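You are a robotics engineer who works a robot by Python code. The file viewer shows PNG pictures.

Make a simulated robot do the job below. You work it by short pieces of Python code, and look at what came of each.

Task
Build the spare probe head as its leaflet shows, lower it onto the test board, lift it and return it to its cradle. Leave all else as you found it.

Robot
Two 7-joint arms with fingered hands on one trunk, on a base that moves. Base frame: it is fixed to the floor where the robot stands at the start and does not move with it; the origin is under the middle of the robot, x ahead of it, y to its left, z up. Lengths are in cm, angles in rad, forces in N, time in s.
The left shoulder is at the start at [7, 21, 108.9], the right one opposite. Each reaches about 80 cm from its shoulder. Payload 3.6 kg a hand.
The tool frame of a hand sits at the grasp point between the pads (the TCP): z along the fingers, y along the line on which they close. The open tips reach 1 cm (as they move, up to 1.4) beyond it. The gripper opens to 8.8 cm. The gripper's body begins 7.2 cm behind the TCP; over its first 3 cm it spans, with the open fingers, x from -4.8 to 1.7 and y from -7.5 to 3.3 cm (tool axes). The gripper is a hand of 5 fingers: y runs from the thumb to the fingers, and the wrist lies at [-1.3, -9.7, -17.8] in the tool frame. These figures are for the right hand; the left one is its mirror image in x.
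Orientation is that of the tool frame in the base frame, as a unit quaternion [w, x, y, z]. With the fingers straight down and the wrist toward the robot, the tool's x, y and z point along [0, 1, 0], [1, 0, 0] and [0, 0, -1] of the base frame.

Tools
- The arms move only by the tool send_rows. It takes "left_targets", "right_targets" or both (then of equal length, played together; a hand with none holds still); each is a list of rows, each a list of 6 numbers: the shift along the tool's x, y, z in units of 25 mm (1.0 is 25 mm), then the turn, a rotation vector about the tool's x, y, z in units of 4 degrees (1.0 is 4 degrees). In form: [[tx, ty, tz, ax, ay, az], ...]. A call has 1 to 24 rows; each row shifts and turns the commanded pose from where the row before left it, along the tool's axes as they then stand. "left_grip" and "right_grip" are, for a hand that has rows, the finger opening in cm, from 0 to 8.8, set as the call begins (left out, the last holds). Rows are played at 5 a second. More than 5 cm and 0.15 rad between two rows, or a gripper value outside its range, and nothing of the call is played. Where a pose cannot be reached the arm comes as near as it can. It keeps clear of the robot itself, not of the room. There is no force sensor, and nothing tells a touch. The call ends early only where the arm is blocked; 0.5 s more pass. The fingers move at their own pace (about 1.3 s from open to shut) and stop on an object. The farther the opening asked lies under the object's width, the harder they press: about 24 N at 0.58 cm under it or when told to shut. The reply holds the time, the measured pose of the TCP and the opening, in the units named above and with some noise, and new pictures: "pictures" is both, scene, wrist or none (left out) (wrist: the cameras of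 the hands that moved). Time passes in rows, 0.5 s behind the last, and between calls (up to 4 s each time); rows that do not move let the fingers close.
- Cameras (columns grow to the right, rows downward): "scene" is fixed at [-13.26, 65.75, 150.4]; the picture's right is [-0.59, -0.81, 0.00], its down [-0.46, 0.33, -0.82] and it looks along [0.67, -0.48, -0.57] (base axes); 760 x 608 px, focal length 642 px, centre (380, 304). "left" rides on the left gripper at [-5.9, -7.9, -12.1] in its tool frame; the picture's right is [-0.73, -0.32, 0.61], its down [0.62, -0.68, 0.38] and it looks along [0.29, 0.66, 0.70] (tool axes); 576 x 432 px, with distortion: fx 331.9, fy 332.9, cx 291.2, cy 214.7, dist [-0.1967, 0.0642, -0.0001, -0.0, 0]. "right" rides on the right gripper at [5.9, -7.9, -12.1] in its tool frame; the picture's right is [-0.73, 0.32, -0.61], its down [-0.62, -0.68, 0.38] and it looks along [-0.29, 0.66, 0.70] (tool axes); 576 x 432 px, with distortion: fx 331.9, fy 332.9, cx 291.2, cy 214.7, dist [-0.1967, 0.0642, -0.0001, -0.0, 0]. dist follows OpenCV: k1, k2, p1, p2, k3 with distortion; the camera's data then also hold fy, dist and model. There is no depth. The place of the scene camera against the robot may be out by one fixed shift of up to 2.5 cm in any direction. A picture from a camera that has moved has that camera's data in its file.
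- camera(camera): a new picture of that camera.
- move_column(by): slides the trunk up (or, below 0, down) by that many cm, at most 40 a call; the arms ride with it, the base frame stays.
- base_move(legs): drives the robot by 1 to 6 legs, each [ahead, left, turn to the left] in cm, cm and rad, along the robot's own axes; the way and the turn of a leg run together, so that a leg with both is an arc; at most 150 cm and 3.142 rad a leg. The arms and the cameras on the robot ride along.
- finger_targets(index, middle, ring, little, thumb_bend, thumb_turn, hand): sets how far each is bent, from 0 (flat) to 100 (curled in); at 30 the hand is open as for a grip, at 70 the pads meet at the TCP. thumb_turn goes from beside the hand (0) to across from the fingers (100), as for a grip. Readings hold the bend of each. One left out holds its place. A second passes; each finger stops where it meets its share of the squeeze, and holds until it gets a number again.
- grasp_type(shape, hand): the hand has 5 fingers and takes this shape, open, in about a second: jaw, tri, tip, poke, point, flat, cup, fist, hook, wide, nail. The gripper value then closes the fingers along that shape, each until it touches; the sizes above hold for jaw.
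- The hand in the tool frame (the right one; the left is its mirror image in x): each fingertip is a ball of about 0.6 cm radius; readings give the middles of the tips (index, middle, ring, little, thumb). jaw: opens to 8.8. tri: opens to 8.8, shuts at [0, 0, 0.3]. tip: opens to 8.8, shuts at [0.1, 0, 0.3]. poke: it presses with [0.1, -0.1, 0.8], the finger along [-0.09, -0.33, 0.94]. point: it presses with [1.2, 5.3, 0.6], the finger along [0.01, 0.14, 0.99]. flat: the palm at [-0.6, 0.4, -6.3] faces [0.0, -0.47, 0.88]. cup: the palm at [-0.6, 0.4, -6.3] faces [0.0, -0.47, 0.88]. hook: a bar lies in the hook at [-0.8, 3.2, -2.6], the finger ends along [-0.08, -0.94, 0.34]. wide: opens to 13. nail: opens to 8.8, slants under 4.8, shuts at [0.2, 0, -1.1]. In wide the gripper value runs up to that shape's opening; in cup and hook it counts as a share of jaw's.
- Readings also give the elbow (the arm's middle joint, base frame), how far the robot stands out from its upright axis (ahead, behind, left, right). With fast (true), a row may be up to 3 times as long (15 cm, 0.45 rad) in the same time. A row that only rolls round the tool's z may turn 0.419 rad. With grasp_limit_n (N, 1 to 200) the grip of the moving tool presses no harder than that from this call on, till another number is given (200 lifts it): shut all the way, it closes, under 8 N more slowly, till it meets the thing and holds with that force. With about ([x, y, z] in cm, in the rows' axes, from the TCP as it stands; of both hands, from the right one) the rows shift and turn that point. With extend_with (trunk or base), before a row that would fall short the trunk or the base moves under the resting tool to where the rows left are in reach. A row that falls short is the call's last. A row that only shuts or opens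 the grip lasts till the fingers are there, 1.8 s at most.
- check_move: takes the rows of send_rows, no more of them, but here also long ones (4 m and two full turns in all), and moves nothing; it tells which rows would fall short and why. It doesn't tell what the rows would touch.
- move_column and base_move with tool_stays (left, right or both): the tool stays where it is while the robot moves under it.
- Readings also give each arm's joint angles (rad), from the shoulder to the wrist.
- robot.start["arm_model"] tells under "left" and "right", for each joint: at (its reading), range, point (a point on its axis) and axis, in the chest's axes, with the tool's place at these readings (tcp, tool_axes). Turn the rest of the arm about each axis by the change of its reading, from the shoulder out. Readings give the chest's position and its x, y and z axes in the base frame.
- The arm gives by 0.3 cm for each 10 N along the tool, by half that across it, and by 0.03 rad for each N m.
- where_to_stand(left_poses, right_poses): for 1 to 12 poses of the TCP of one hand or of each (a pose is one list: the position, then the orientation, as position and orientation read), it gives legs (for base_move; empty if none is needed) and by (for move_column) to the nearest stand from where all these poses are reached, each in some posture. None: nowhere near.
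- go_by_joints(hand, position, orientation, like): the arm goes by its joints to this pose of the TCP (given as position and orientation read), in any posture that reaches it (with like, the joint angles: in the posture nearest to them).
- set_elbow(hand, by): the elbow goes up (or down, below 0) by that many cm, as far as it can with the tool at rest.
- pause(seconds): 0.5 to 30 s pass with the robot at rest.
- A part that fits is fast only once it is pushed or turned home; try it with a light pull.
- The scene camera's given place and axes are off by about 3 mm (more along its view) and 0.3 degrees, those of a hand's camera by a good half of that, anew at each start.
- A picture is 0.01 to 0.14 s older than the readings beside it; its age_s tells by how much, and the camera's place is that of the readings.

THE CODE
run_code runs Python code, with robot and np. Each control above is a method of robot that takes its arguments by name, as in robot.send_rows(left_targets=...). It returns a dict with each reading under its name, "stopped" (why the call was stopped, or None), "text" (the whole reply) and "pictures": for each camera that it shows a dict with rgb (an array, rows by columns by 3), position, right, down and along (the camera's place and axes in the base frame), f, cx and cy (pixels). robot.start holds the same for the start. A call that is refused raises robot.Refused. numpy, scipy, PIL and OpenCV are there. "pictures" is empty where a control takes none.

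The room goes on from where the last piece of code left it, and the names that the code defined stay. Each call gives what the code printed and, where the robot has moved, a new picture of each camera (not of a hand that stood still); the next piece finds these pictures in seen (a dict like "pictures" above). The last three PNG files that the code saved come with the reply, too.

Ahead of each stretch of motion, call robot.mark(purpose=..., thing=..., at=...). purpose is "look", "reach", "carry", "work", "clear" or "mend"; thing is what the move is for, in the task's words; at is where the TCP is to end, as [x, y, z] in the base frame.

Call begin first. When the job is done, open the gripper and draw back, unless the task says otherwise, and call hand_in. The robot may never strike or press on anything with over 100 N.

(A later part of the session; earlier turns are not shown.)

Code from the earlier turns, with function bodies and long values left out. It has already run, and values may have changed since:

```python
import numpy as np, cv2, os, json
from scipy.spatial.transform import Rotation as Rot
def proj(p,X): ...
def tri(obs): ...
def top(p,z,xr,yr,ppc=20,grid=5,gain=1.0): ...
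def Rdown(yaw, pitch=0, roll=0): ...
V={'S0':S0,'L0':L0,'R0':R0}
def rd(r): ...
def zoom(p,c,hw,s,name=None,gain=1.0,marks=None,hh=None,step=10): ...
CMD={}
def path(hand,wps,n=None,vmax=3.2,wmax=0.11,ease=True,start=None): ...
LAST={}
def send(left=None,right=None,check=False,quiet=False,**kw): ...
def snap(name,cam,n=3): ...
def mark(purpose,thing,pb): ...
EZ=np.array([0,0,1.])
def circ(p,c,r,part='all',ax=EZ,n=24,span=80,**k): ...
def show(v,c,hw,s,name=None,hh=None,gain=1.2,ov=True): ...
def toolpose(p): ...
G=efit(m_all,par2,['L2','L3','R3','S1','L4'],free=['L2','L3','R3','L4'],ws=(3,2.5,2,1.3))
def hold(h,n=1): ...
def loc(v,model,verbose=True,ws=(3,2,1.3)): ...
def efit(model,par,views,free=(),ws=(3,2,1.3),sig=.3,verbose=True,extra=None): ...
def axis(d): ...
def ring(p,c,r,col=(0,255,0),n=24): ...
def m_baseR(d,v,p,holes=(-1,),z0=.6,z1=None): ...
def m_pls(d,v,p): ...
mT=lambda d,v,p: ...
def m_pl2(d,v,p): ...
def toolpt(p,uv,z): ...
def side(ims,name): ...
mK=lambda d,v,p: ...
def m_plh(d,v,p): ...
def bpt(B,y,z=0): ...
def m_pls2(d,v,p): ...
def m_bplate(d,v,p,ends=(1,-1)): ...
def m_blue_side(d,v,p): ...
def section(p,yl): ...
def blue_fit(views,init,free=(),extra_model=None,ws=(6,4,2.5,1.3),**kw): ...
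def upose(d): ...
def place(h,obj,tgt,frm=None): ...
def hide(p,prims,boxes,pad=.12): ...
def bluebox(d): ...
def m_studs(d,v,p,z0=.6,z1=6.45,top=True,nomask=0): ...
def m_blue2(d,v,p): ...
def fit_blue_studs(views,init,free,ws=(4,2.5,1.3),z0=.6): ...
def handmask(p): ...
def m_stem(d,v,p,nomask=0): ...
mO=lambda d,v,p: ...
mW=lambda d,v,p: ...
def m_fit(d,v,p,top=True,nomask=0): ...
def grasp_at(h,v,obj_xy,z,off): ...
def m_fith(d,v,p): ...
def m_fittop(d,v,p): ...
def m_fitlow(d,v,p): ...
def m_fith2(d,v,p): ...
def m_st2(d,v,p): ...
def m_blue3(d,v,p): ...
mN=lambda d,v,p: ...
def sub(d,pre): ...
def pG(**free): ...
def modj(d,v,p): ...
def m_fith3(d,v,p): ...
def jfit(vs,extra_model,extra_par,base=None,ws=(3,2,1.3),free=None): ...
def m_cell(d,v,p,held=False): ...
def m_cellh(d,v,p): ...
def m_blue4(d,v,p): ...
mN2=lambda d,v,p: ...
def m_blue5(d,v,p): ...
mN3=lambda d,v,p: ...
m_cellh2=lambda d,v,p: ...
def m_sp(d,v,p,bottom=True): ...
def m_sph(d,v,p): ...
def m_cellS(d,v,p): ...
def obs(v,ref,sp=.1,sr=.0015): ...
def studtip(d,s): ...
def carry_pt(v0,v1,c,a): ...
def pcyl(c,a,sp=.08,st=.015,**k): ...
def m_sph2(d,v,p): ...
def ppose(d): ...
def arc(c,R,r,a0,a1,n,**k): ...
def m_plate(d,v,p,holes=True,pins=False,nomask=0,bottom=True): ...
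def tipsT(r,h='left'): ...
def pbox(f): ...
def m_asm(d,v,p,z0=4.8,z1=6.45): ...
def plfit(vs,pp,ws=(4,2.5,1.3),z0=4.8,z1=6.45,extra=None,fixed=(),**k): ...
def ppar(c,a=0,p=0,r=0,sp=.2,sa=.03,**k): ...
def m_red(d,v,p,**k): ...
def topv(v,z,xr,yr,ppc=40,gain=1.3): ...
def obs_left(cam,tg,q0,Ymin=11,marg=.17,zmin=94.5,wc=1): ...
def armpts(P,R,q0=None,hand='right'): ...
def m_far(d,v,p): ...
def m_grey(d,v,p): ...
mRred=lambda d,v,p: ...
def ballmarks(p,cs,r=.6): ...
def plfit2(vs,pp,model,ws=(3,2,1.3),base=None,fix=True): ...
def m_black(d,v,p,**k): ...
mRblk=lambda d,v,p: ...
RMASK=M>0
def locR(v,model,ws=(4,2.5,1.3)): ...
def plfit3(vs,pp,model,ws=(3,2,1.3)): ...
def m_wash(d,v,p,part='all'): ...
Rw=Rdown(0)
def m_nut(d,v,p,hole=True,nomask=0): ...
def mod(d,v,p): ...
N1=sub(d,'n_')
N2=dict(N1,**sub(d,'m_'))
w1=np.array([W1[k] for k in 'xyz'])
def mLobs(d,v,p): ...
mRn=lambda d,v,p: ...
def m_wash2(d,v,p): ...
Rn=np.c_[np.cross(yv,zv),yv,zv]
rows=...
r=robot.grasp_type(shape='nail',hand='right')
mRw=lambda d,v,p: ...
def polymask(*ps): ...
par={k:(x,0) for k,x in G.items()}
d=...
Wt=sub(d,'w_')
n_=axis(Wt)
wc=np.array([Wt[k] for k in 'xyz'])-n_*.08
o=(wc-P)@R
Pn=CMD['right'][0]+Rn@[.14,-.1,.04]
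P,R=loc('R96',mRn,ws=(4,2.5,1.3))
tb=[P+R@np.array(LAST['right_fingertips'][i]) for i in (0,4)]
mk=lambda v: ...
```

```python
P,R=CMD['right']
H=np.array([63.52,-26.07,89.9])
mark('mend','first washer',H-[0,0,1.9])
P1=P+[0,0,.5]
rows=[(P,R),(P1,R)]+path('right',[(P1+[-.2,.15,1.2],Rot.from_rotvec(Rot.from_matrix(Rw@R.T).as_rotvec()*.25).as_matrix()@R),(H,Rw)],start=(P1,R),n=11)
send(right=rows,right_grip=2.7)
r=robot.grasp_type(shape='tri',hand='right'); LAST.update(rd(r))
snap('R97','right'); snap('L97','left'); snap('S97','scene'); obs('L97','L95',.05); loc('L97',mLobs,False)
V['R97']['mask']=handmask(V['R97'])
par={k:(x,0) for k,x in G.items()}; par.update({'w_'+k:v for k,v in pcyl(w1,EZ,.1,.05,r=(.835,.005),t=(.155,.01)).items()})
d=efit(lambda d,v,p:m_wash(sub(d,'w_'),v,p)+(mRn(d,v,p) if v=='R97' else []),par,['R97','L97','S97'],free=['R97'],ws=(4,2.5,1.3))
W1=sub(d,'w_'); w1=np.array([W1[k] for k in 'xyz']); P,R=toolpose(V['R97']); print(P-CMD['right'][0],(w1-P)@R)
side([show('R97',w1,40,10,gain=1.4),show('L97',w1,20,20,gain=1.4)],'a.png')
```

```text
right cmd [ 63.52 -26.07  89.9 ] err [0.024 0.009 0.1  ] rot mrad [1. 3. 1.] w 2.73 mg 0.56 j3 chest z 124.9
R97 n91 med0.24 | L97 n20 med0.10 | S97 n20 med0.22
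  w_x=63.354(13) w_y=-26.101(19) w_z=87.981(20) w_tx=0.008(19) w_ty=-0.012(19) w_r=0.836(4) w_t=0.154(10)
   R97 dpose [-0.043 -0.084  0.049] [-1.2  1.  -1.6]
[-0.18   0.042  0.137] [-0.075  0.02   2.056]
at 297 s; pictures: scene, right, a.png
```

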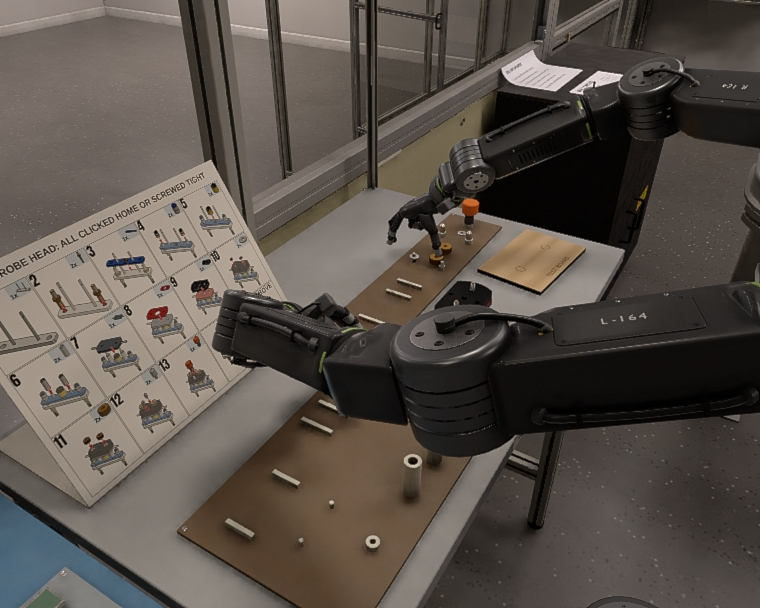

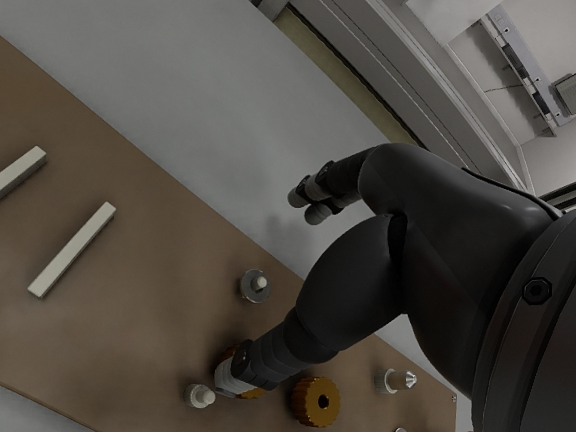

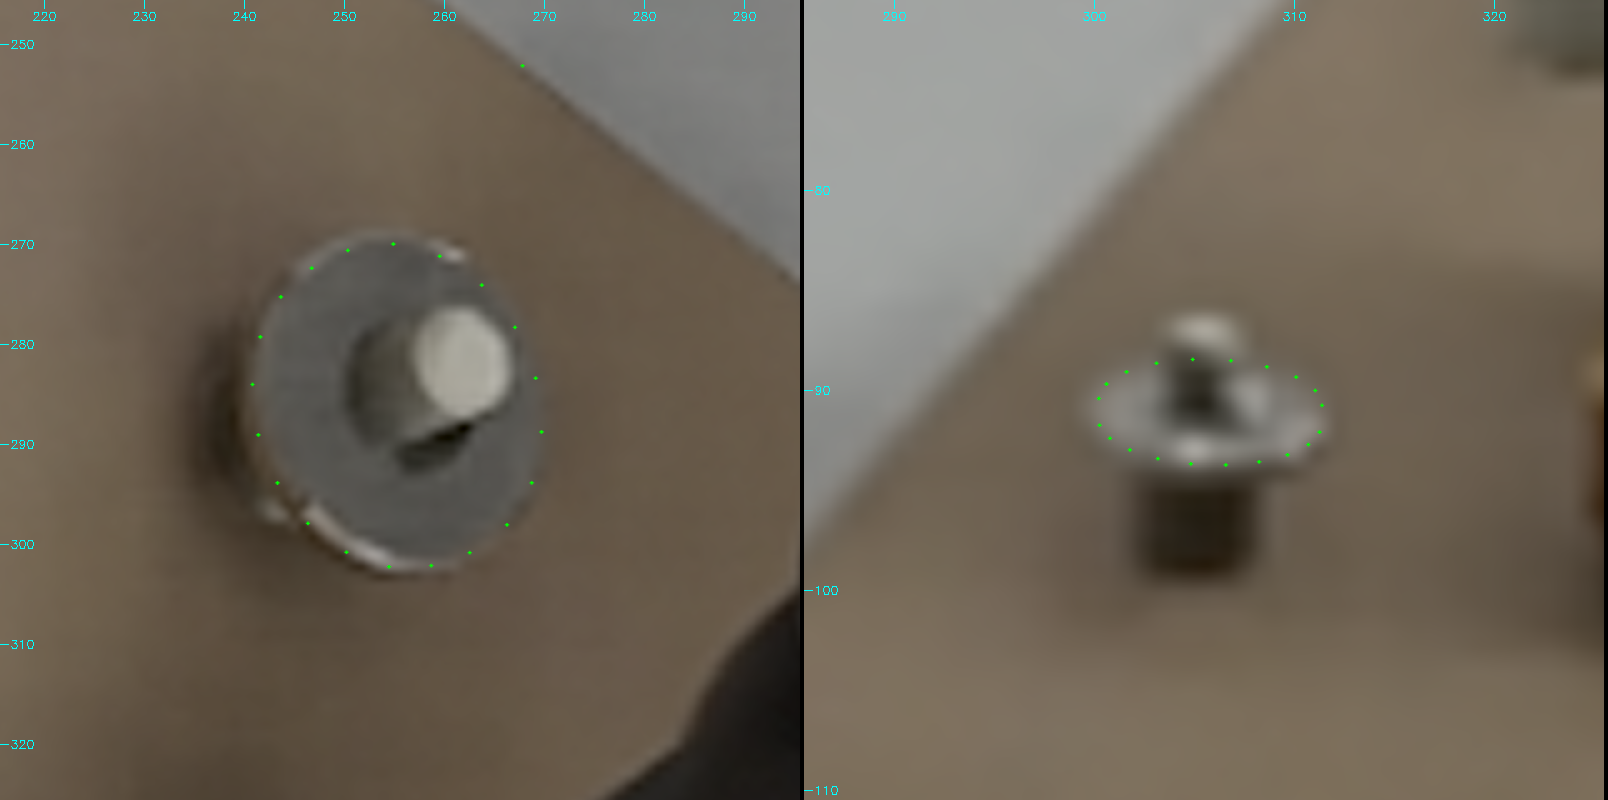

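```python
P=CMD['right'][0]+[-.02,-.07,0]
send(right=[(P+[0,0,dz],Rw) for dz in (-.1,-.25,-.4,-.55,-.8,-1.25,-1.7,-1.92)],right_grip=2.2,grasp_limit_n=10)
snap('R98','right'); snap('L98','left'); obs('L98','L97',.05); loc('L98',mLobs,False)
mRw=lambda d,v,p:m_far(d,v,p)+m_nut(N1,v,p)+m_nut(N2,v,p)+m_wash(W1,v,p)
P,R=loc('R98',mRw,ws=(4,2.5,1.3)); print((w1-P)@R,LAST['right_fingertips'])
tb=[P+R@np.array(LAST['right_fingertips'][i]) for i in (0,1,4)]
mid=w1-[0,0,.08]; ln=lambda v:(proj(V[v],mid+np.outer(np.linspace(-2.5,2.5,21),[1,0,0])),(255,0,0))
side([zoom(V['R98'],(280,280),60,7,gain=1.4,marks=ballmarks(V['R98'],tb)+[ln('R98')]),zoom(V['L98'],(305,88),22,20,gain=1.4,marks=ballmarks(V['L98'],tb)+[ln('L98')])],'a.png')
```

```text
right cmd [ 63.5  -26.14  87.98] err [ 0.011 -0.026  0.16 ] rot mrad [1. 3. 1.] w 2.08 mg 0.57 j3 chest z 124.9
R98 n111 med0.36
   R98 dpose [-0.115 -0.051  0.098] [-2.2  2.5 -2.5]
   tool [ 63.382 -26.107  88.22 ] -cmd [-0.118  0.033  0.24 ] [-0.1  4.8 -1.6]
[ 0.007 -0.026  0.239] [[0.79, 1.68, 0.38], [-0.84, 1.67, 0.31], [-2.16, -0.61, -4.53], [-3.03, -0.73, -5.18], [0.07, -1.84, 0.24]]
at 301 s; pictures: scene, right, a.png
```

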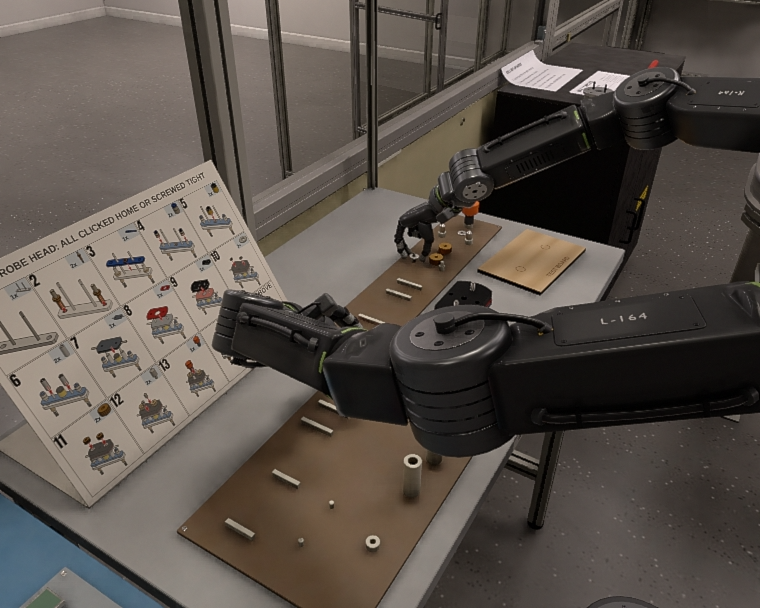

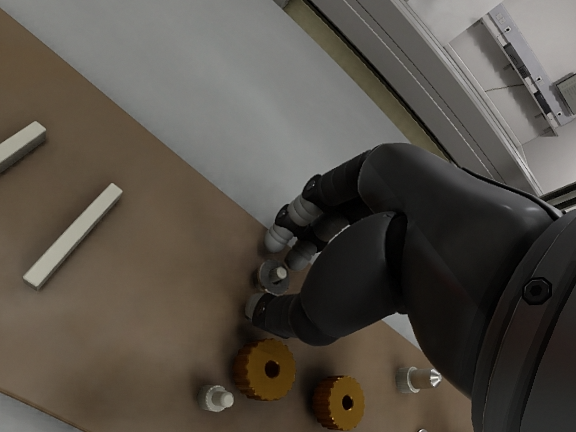

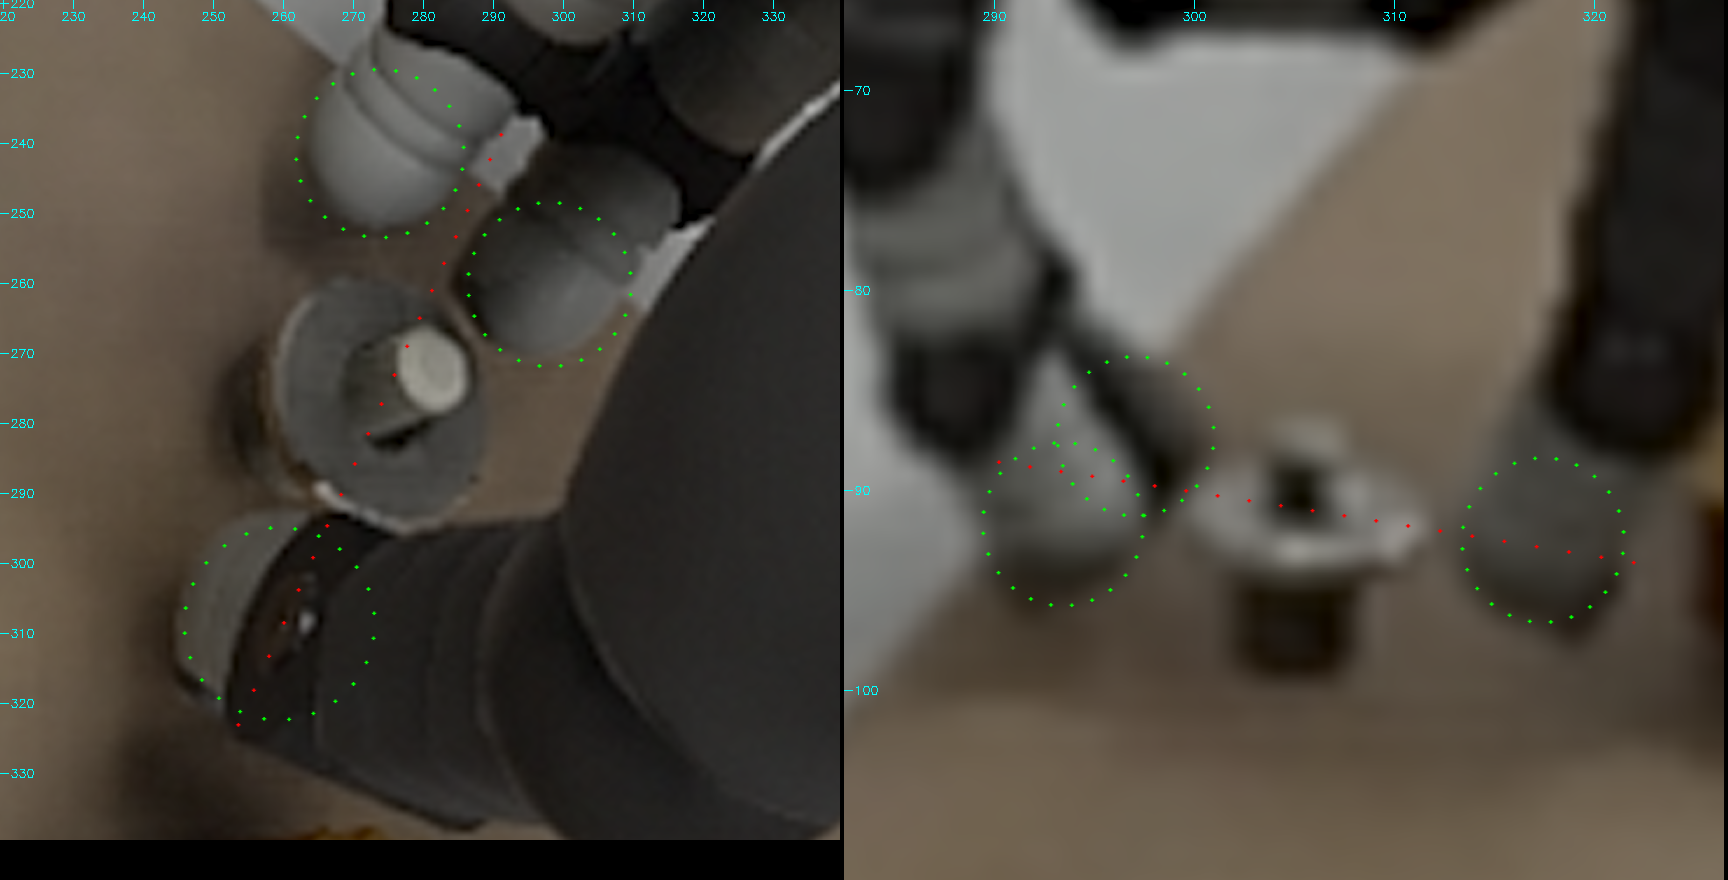

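```python
Pg=CMD['right'][0]+[0,0,-.13]
send(right=[(Pg,Rw)],quiet=True)
send(right=hold('right',3),right_grip=1.0,grasp_limit_n=5)
snap('R99','right'); snap('L99','left'); obs('L99','L98',.05); loc('L99',mLobs,False)
P,R=loc('R99',mRn,ws=(4,2.5,1.3)); print((w1-P)@R,LAST['right_fingertips'])
tb=[P+R@np.array(LAST['right_fingertips'][i]) for i in (0,1,4)]
mk=lambda v:[(proj(V[v],np.vstack([q['P'] for q in m_wash(W1,v,V[v])])),(255,0,0))]
side([zoom(V['R99'],(280,280),60,7,gain=1.4,marks=ballmarks(V['R99'],tb)+mk('R99')),zoom(V['L99'],(305,88),22,20,gain=1.4,marks=ballmarks(V['L99'],tb)+mk('L99'))],'a.png')
```

```text
right cmd [ 63.5  -26.14  87.85] err [-0.025  0.043 -0.08 ] rot mrad [1. 3. 1.] w 1.12 mg 0.57 j3 chest z 124.9
R99 n93 med0.31
   R99 dpose [-0.041 -0.001  0.067] [-1.9  3.1 -2.7]
   tool [ 63.338 -26.052  87.941] -cmd [-0.162  0.088  0.091] [-0.   5.9 -1.2]
[-0.049  0.016 -0.041] [[0.67, 0.92, 0.33], [-0.8, 0.95, 0.22], [-2.08, -0.62, -5.11], [-3.02, -0.7, -5.66], [0.04, -1.06, 0.22]]
at 303 s; pictures: scene, right, a.png
```

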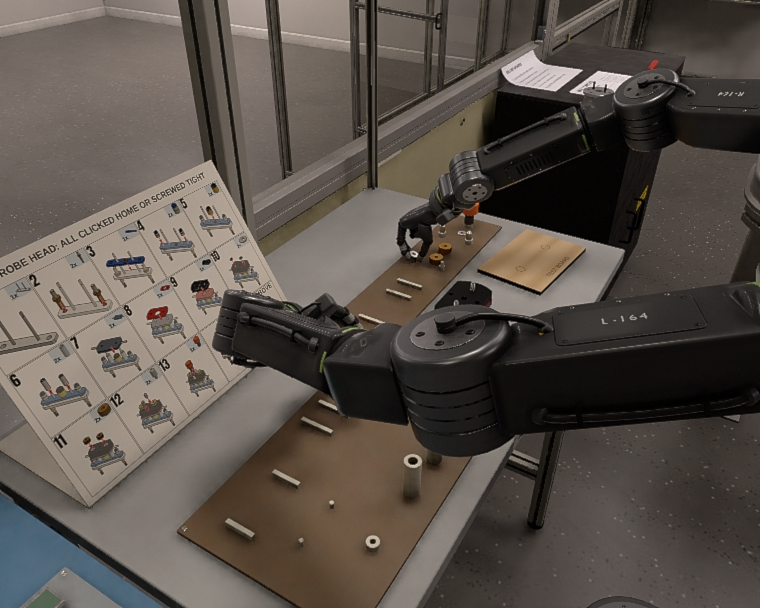

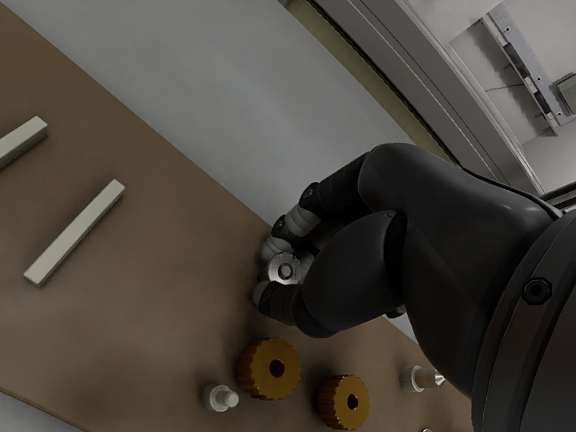

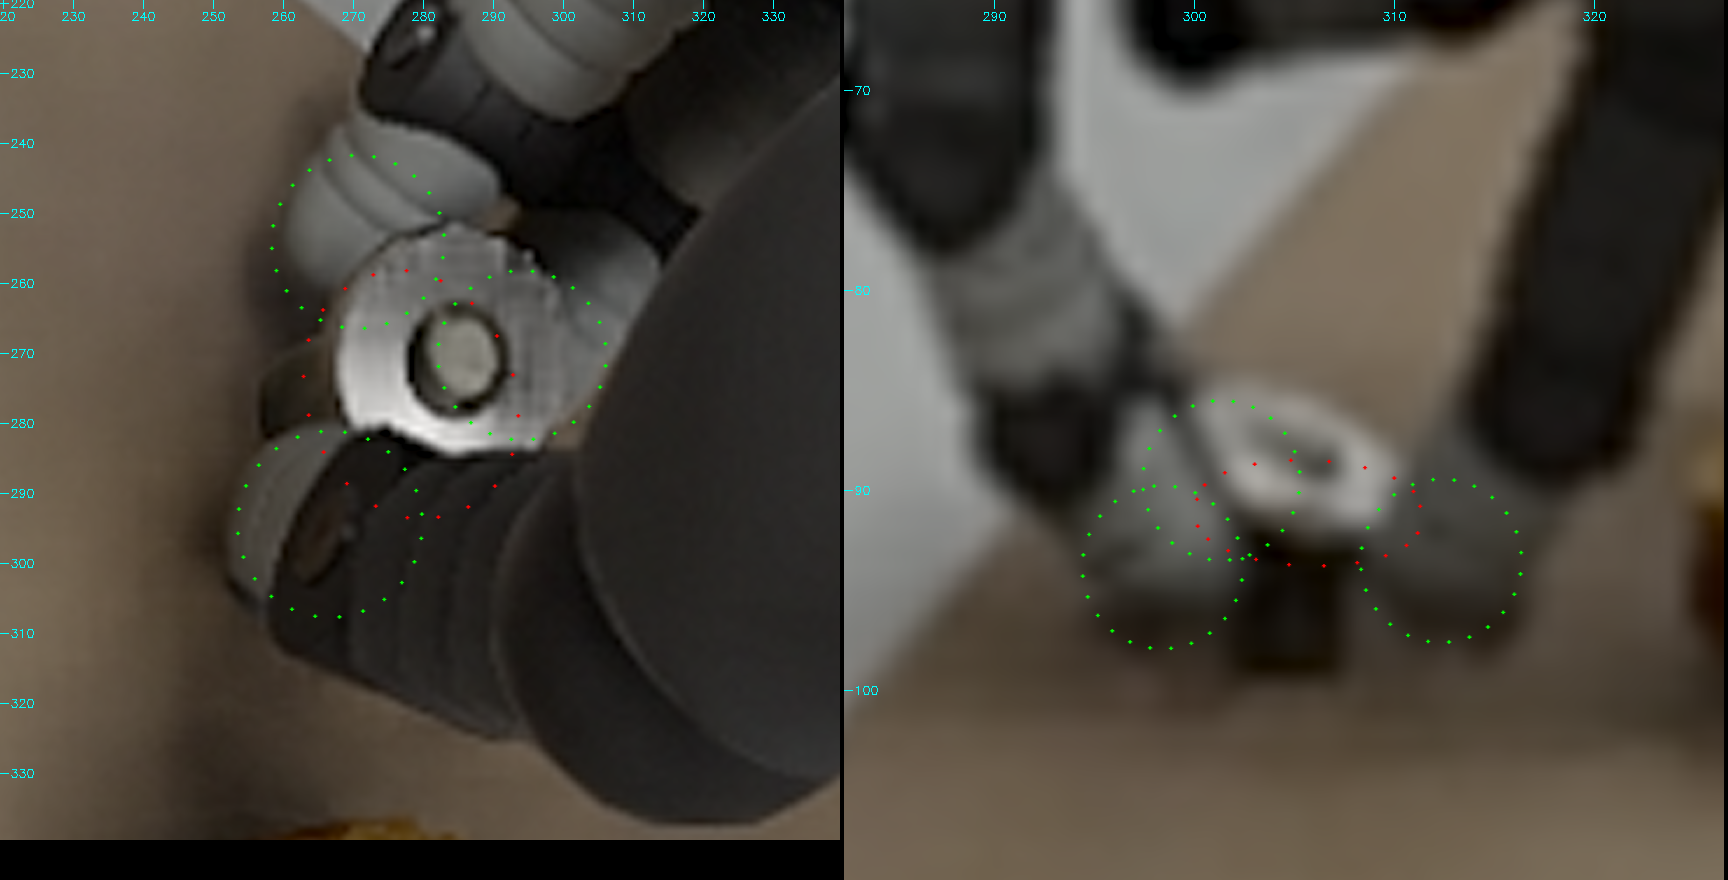

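```python
P=CMD['right'][0].copy()
mark('carry','first washer onto the left stud',(42.8,-.4,99.7))
send(right=[(P+[0,0,dz],Rw) for dz in (.15,.35,.65,1.1,1.6)])
snap('R100','right',5); snap('L100','left',5); snap('S100','scene',5); obs('L100','L98',.05); loc('L100',mLobs,False)
P,R=loc('R100',mRn,ws=(4,2.5,1.3)); print(LAST['right_fingertips'])
side([zoom(V['R100'],(280,275),50,8,gain=1.4),zoom(V['L100'],(305,78),22,18,gain=1.4)],'a.png')
```

```text
right cmd [ 63.5  -26.14  89.45] err [-0.083  0.164  0.04 ] rot mrad [2. 1. 1.] w 1.0 mg 0.54 j3 chest z 124.9
R100 n111 med0.40
   R100 dpose [ 0.079 -0.094  0.033] [-0.6  0.  -1.8]
   tool [ 63.247 -26.071  89.496] -cmd [-0.253  0.069  0.046] [ 0.8  1.5 -0.4]
[[0.71, 1.11, 0.3], [-0.88, 1.02, 0.35], [-2.1, -0.66, -4.63], [-3.1, -0.7, -5.18], [-0.02, -1.2, 0.19]]
at 304 s; pictures: scene, right, a.png
```

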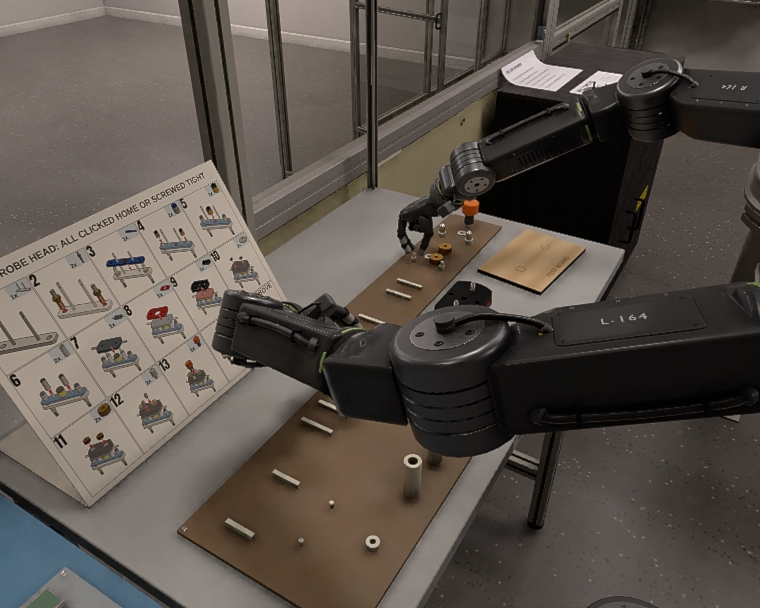

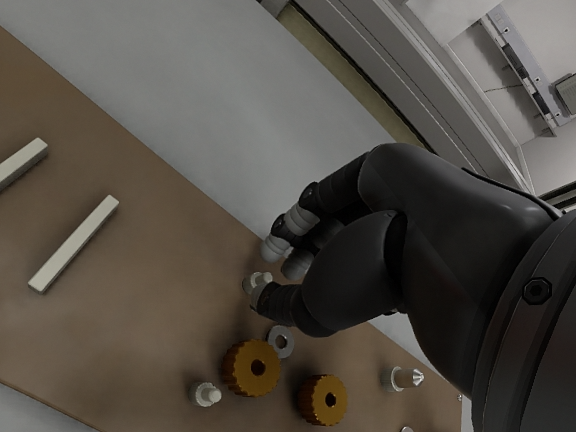

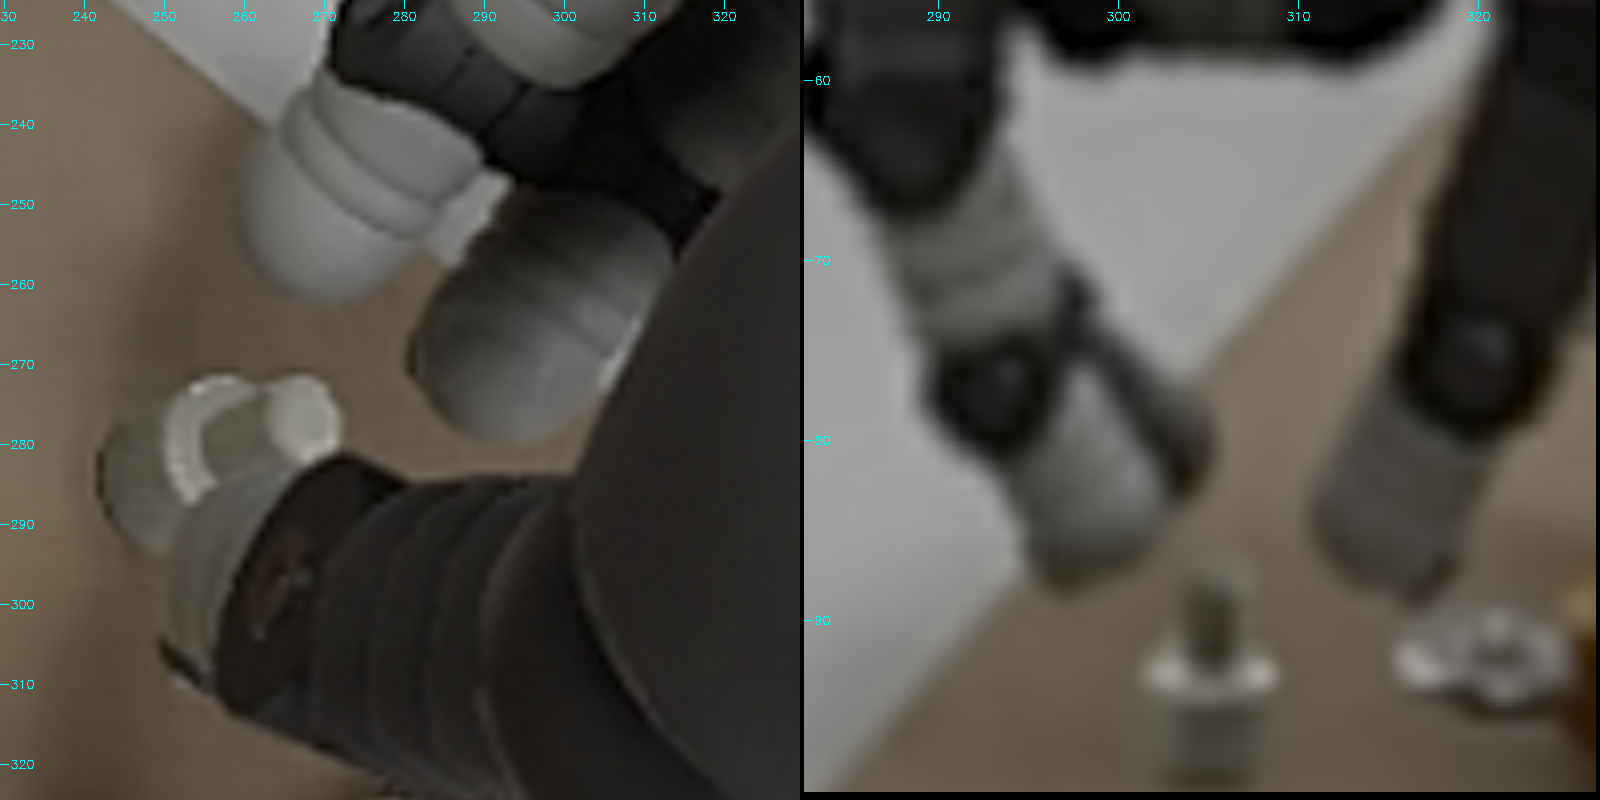

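```python
X,e=tri([(V['R100'],(281,342.5)),(V['L100'],(321,92))]); print(X,e)
V['R100']['mask']=polymask([(240,300),(300,322),(330,335),(330,290)])
W1=efit(lambda d,v,p:[q for q in m_wash(d,v,p)]+[circ(p,np.array([d['x'],d['y'],d['z']]),d['ri'],'back',n=8,span=90,nomask=1)],pcyl(X,EZ,.15,0,r=(.835,.01),t=(.155,.02),ri=(.35,.03)),['R100','L100','S100'],ws=(3,2,1.3))
side([show('R100',X,70,6,gain=1.4),show('L100',X,30,14,gain=1.4)],'a.png')
side([top(V['R100'],86.8,(55,67),(-36,-23),ppc=60,grid=1,gain=1.4),top(V['S100'],86.8,(54,67),(-49,-34),ppc=55,grid=1,gain=1.2)],'b.png')
```

```text
[ 61.731 -29.109  86.798] [array([ 0.3, -0.6]), array([0.2, 0.1])]
R100 n25 med0.23 | L100 n26 med0.59 | S100 n26 med0.29
  x=61.679(12) y=-29.003(16) z=86.975(22) r=0.827(5) t=0.124(16) ri=0.324(9)
at 304 s; pictures: a.png, b.png
```

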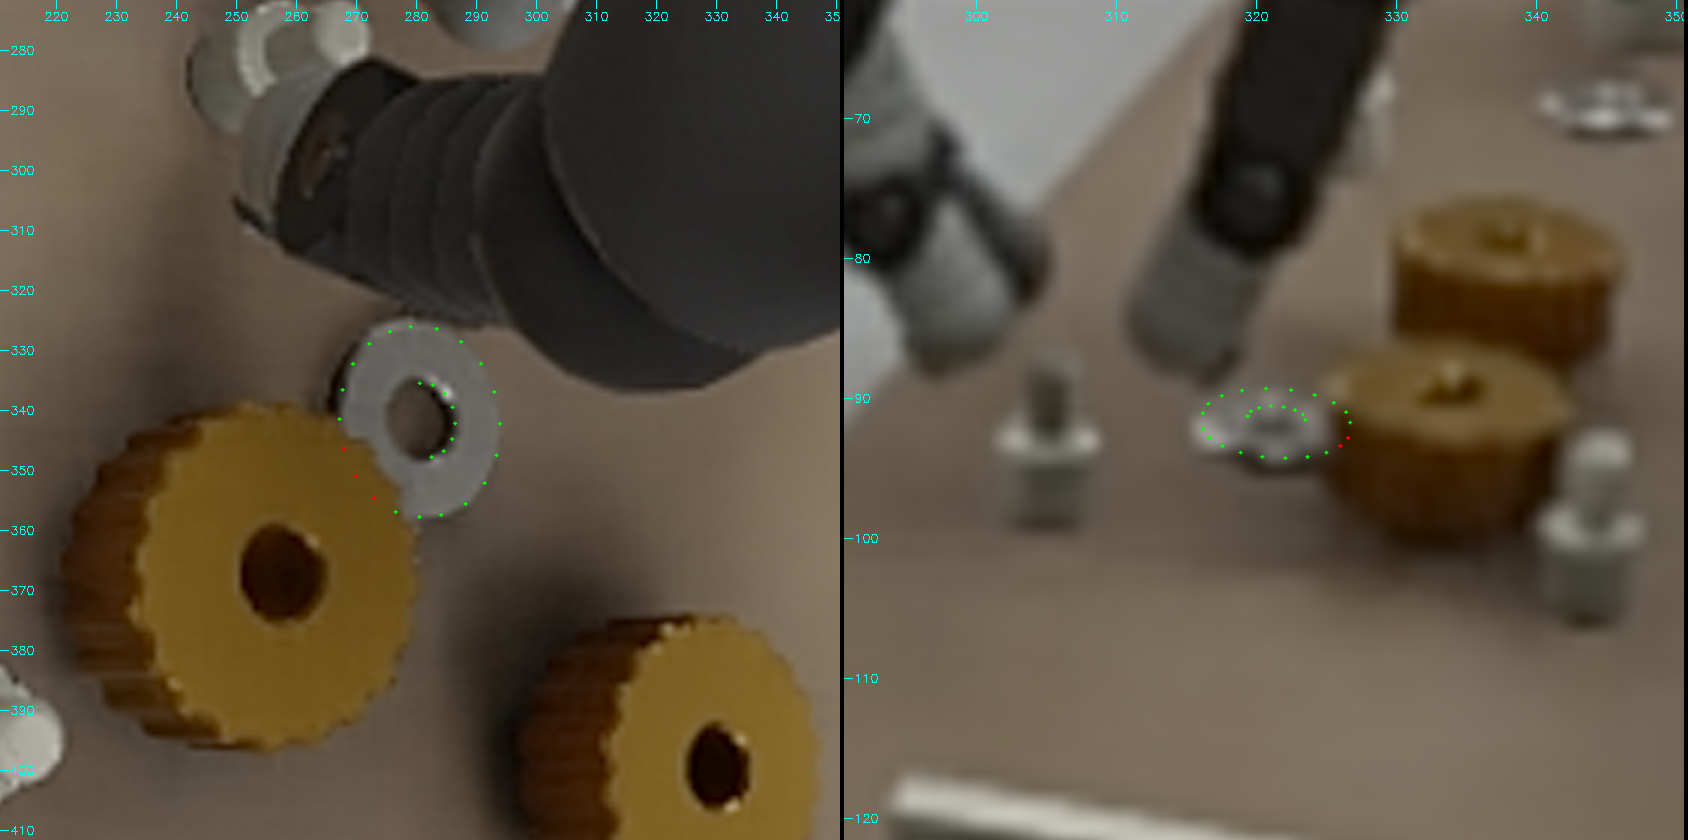

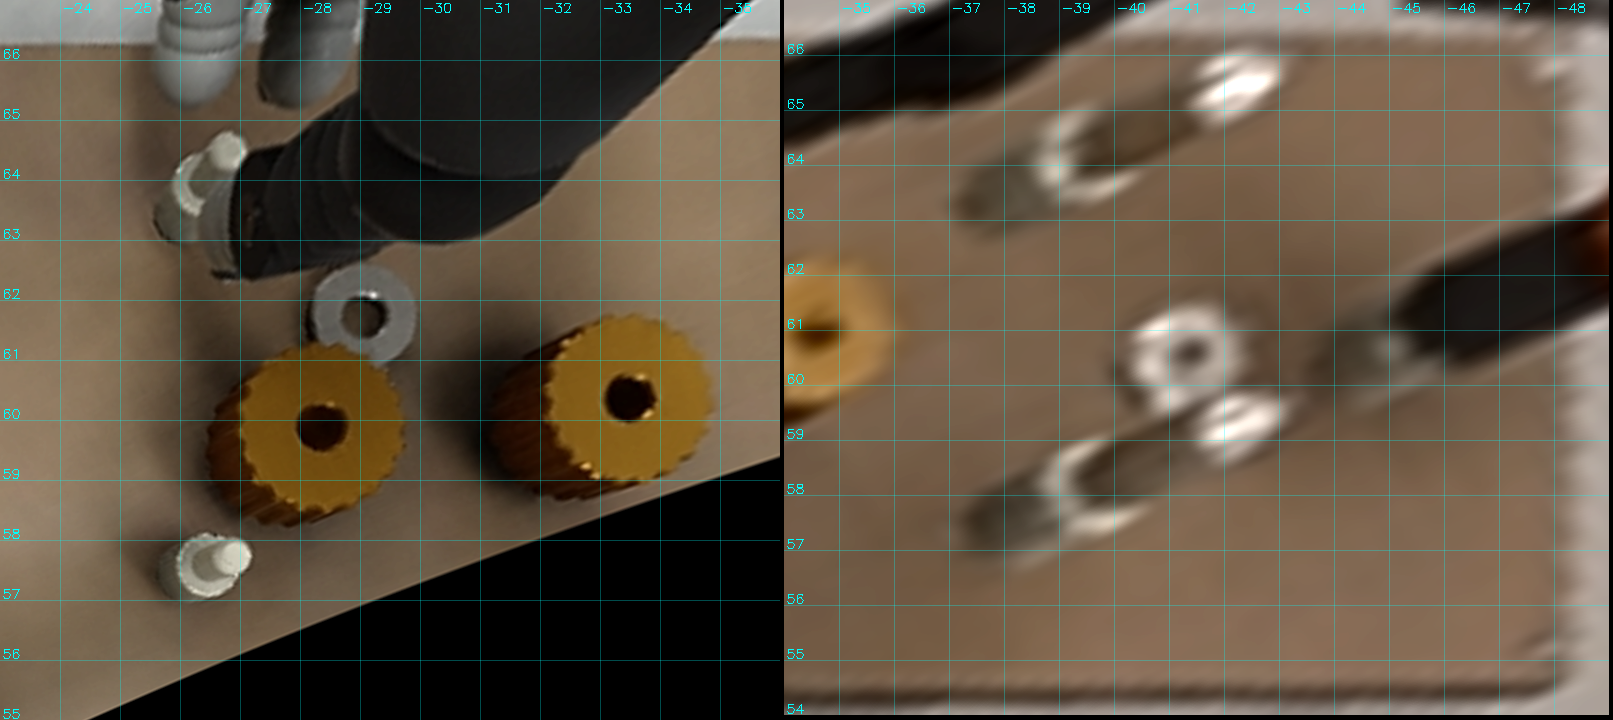

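```python
Rn=Rdown(22.5); w1=np.array([61.70,-29.05,86.87])
H=np.r_[w1[:2],90.2]-Rn@[.17,0,0]+[.17,-.05,0]
mark('mend','first washer, fallen on the tray',np.r_[H[:2],86.0])
send(right=path('right',[(CMD['right'][0]+[-.2,-.3,.6],Rdown(3)),(H,Rn)],n=6),quiet=True)
r=robot.grasp_type(shape='nail',hand='right'); LAST.update(rd(r))
send(right=[(np.r_[H[:2],z],Rn) for z in (90.0,89.7,89.3,88.9,88.4,87.8,87.3,87.0)],right_grip=2.7,grasp_limit_n=10)
snap('R101','right',5); snap('L101','left',5); obs('L101','L98',.05); loc('L101',mLobs,False)
V['R101']['mask']=None
side([zoom(V['R101'],(285,290),90,5,gain=1.5,marks=[proj(V['R101'],w1)]),zoom(V['L101'],(320,82),35,12,gain=1.4)],'a.png'); print(LAST['right_fingertips'])
```

```text
right cmd [ 61.935 -29.257  87.   ] err [-0.027  0.097  0.19 ] rot mrad [ 7. -4. -0.] w 2.78 mg 0.82 j3 chest z 124.9
[[0.16, 2.04, -1.06], [-0.74, -0.31, -4.02], [-2.1, -0.66, -4.63], [-3.1, -0.7, -5.18], [0.09, -1.99, -1.17]]
at 309 s; pictures: scene, right, a.png
```

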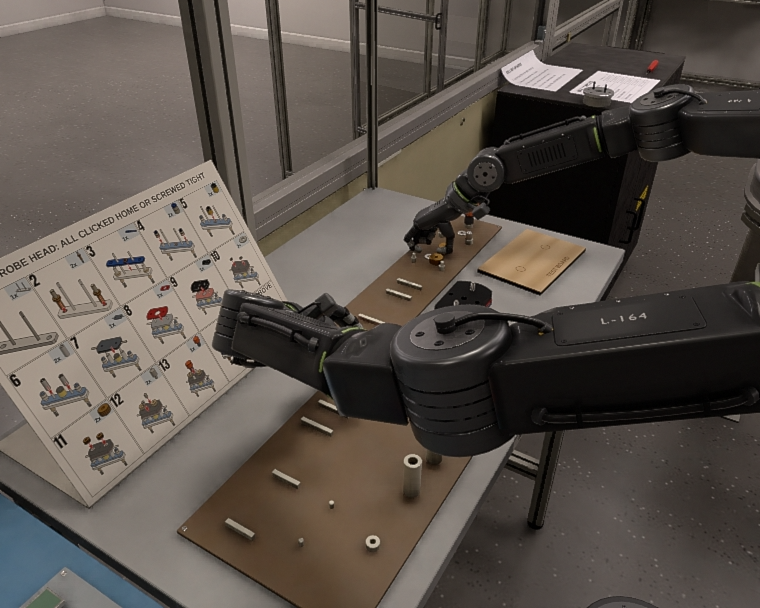

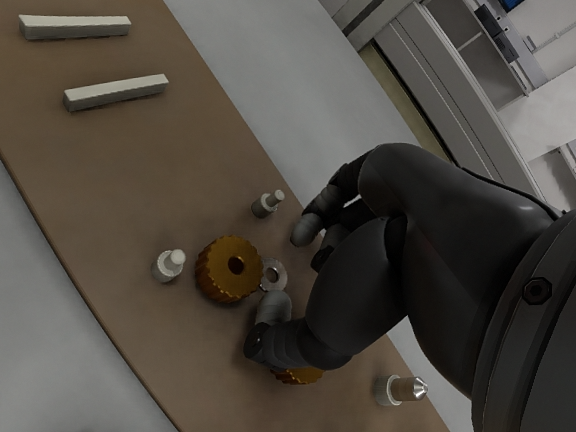

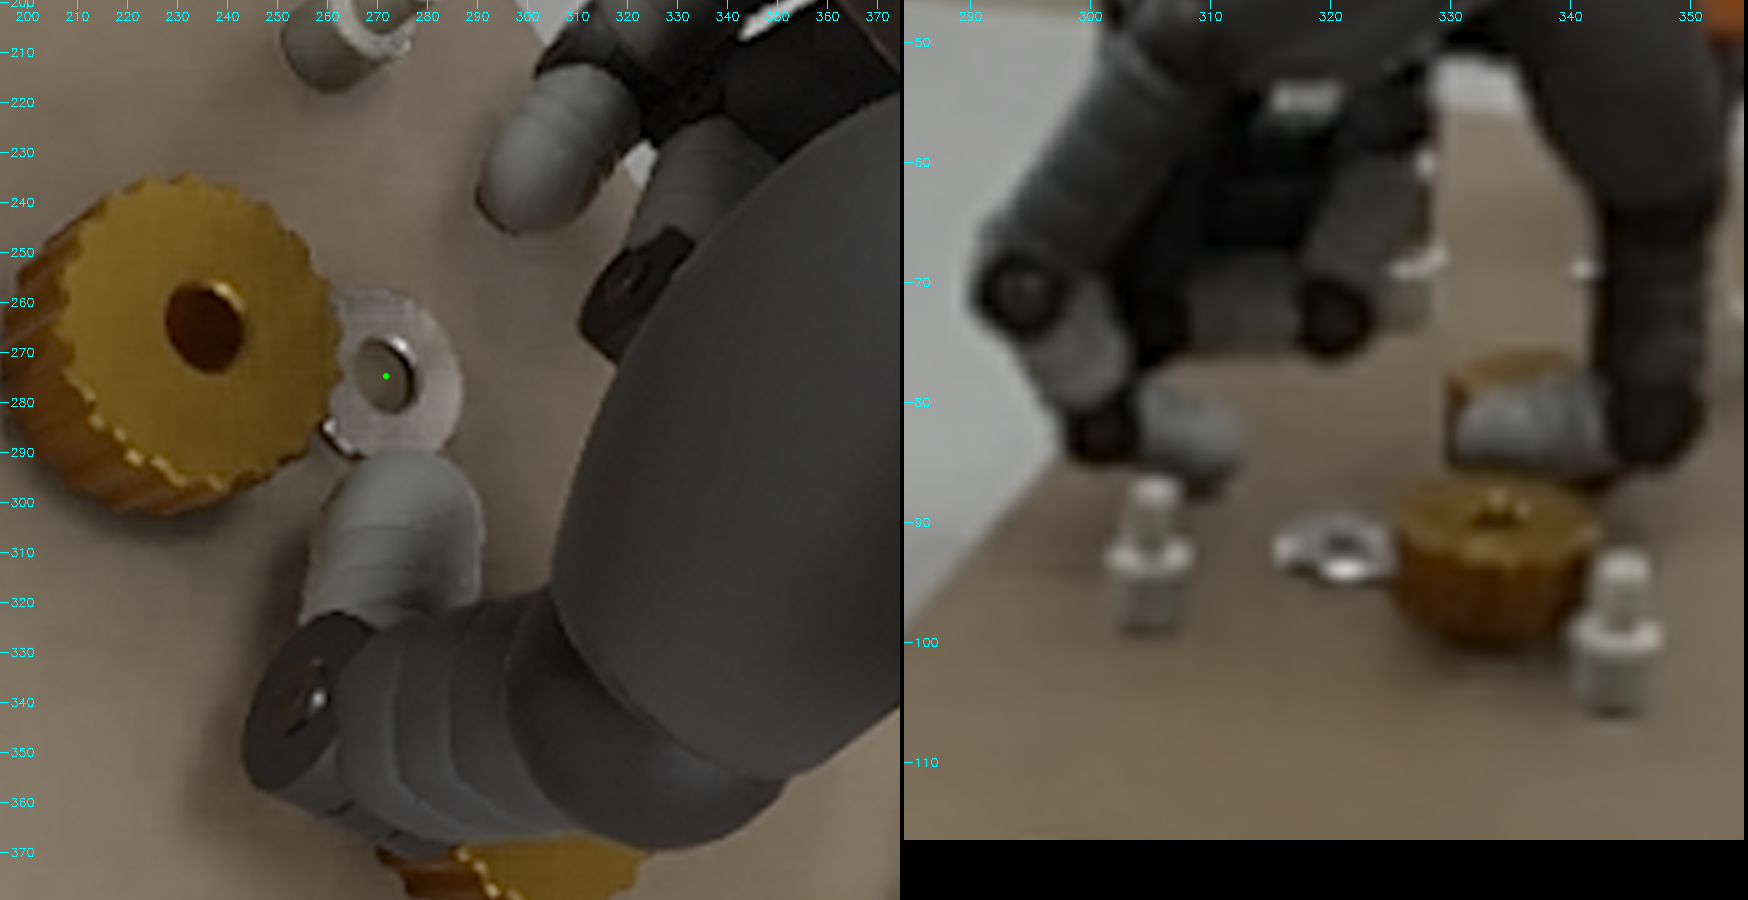

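```python
def m_washf(d,v,p,a0=-100,a1=100):
    c=np.array([d['x'],d['y'],d['z']]); a=axis(d); k=dict(nomask=0)
    return [circ(p,c,d['r'],'back',ax=a,n=14,span=90,**k),circ(p,c-a*d['t'],d['r'],'front',ax=a,n=10,span=80,**k),circ(p,c,d['ri'],ax=a,n=12,**k)]
V['R101']['mask']=polymask([(240,370),(255,300),(262,288),(285,288),(300,300),(310,260),(400,200),(576,200),(576,432),(465,432),(400,335),(330,372)],[(285,200),(340,150),(400,150),(330,260),(285,250)])
V['R101']['mask2']=polymask([(200,230),(255,240),(264,275),(258,296),(200,310)])
par={k:(x,0) for k,x in G.items()}; par.update({'w_'+k:v for k,v in pcyl(w1,EZ,.1,0,r=(.835,.005),t=(.155,.01),ri=(.335,.01)).items()})
def mod(d,v,p):
    o=m_washf(sub(d,'w_'),v,p)
    if v=='R101':
        for q in o:
            uv=proj(p,q['P']).round().astype(int); q['wt']=1.-p['mask2'][uv[:,1],uv[:,0]]
        o+=m_far(d,v,p)+m_nut(N1,v,p)
    return o
d=efit(mod,par,['R101','R100','L101'],free=['R101'],ws=(3,2,1.3)); W1=sub(d,'w_'); w1=np.array([W1[k] for k in 'xyz'])
P,R=toolpose(V['R101']); print(P,P-CMD['right'][0],(w1-P)@R,(np.array([N1[k] for k in 'xyz'])-P)@R,(np.array([N2[k] for k in 'xyz'])-P)@R)
tb=[P+R@np.array(LAST['right_fingertips'][i]) for i in (0,4)]
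side([zoom(V['R101'],(275,275),55,8,gain=1.5,marks=ballmarks(V['R101'],tb)+[V['R101']['last'][0]]),zoom(V['L101'],(320,82),28,16,gain=1.4,marks=ballmarks(V['L101'],tb))],'a.png')
```

```text
R101 n77 med0.28 | R100 n32 med0.20 | L101 n36 med0.33
  w_x=61.718(8) w_y=-29.042(8) w_z=86.862(13) w_r=0.842(4) w_t=0.142(9) w_ri=0.359(5)
   R101 dpose [ 0.033 -0.014 -0.088] [ 2.1 -1.8 -0.5]
[ 61.928 -29.229  86.96 ] [-0.007  0.028 -0.04 ] [ 0.252 -0.123  0.098] [ 2.465 -1.672 -1.261] [-1.969 -3.043 -1.285]
at 309 s; pictures: a.png
```

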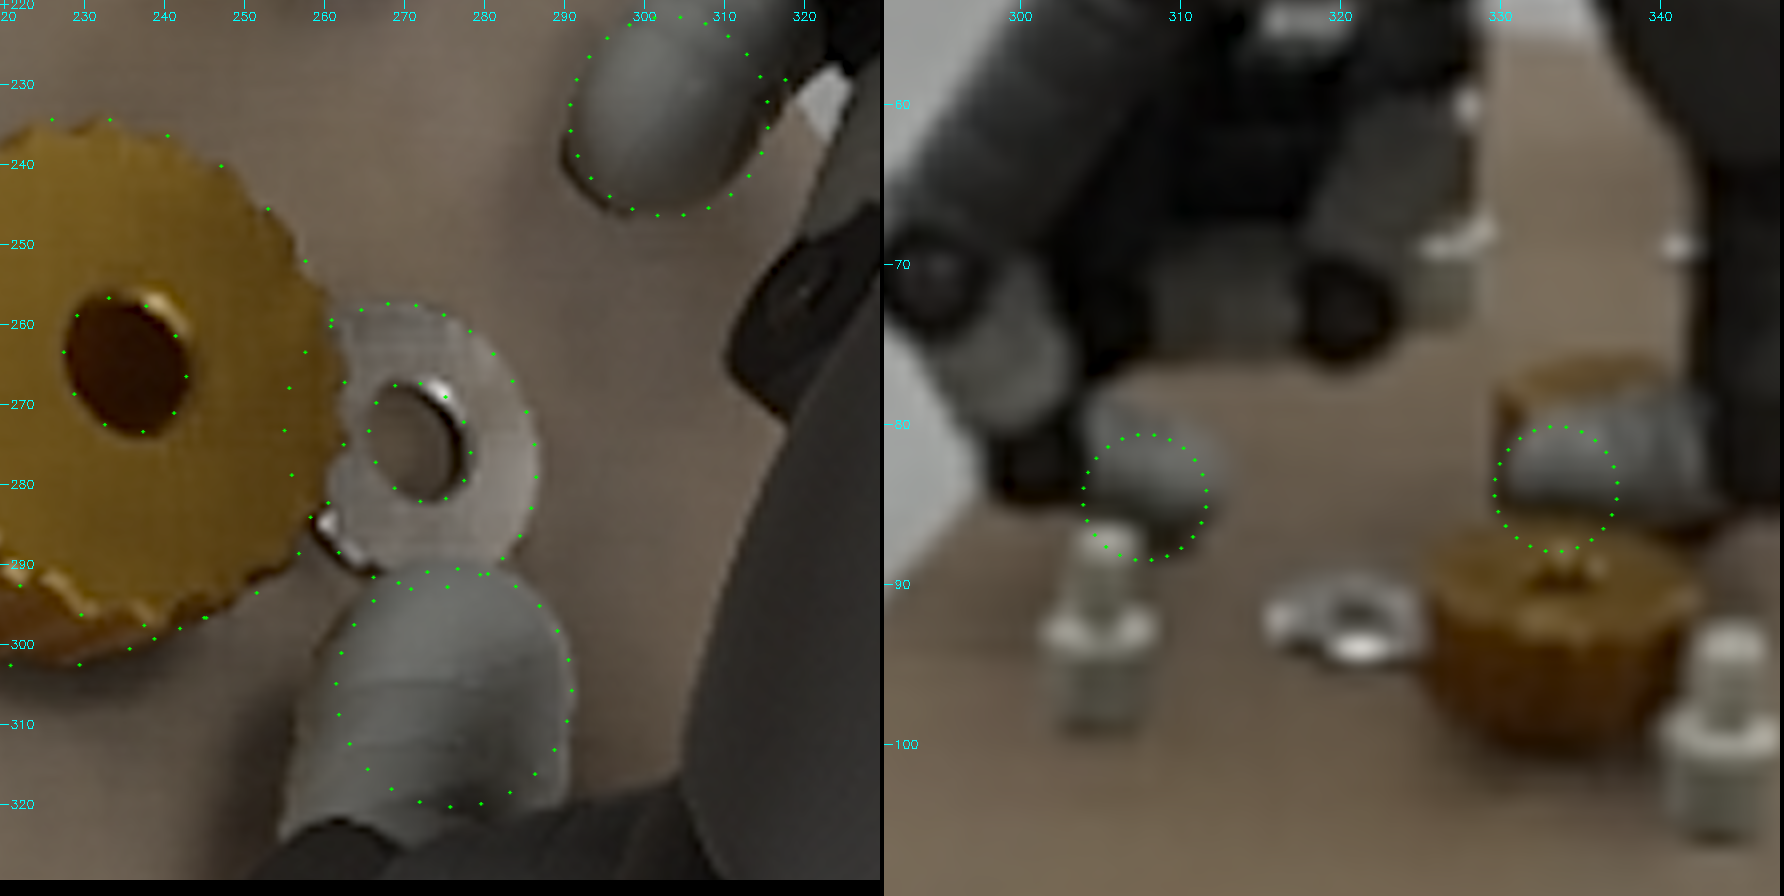

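```python
P=CMD['right'][0]+Rn@[.07,-.07,0]
send(right=[(np.r_[P[:2],z],Rn) for z in (86.55,86.15,85.95)])
send(right=hold('right',4),right_grip=0,grasp_limit_n=5)
snap('R102','right',5); snap('L102','left',5); obs('L102','L101',.05)
side([zoom(V['R102'],(285,270),55,8,gain=1.6),zoom(V['L102'],(320,85),28,16,gain=1.5)],'a.png'); print(LAST['right_fingertips'])
```

```text
right cmd [ 61.844 -29.219  85.95 ] err [0.031 0.084 0.07 ] rot mrad [ 7. -4. -0.] w 2.78 mg 0.81 j4 chest z 124.9
right cmd [ 61.844 -29.219  85.95 ] err [0.037 0.071 0.07 ] rot mrad [ 7. -4. -0.] w 1.43 mg 0.81 j4 chest z 124.9
[[0.29, 1.22, -1.08], [-0.75, -0.25, -4.59], [-1.98, -0.6, -5.06], [-2.99, -0.67, -5.57], [0.23, -1.36, -1.21]]
at 312 s; pictures: scene, right, a.png
```

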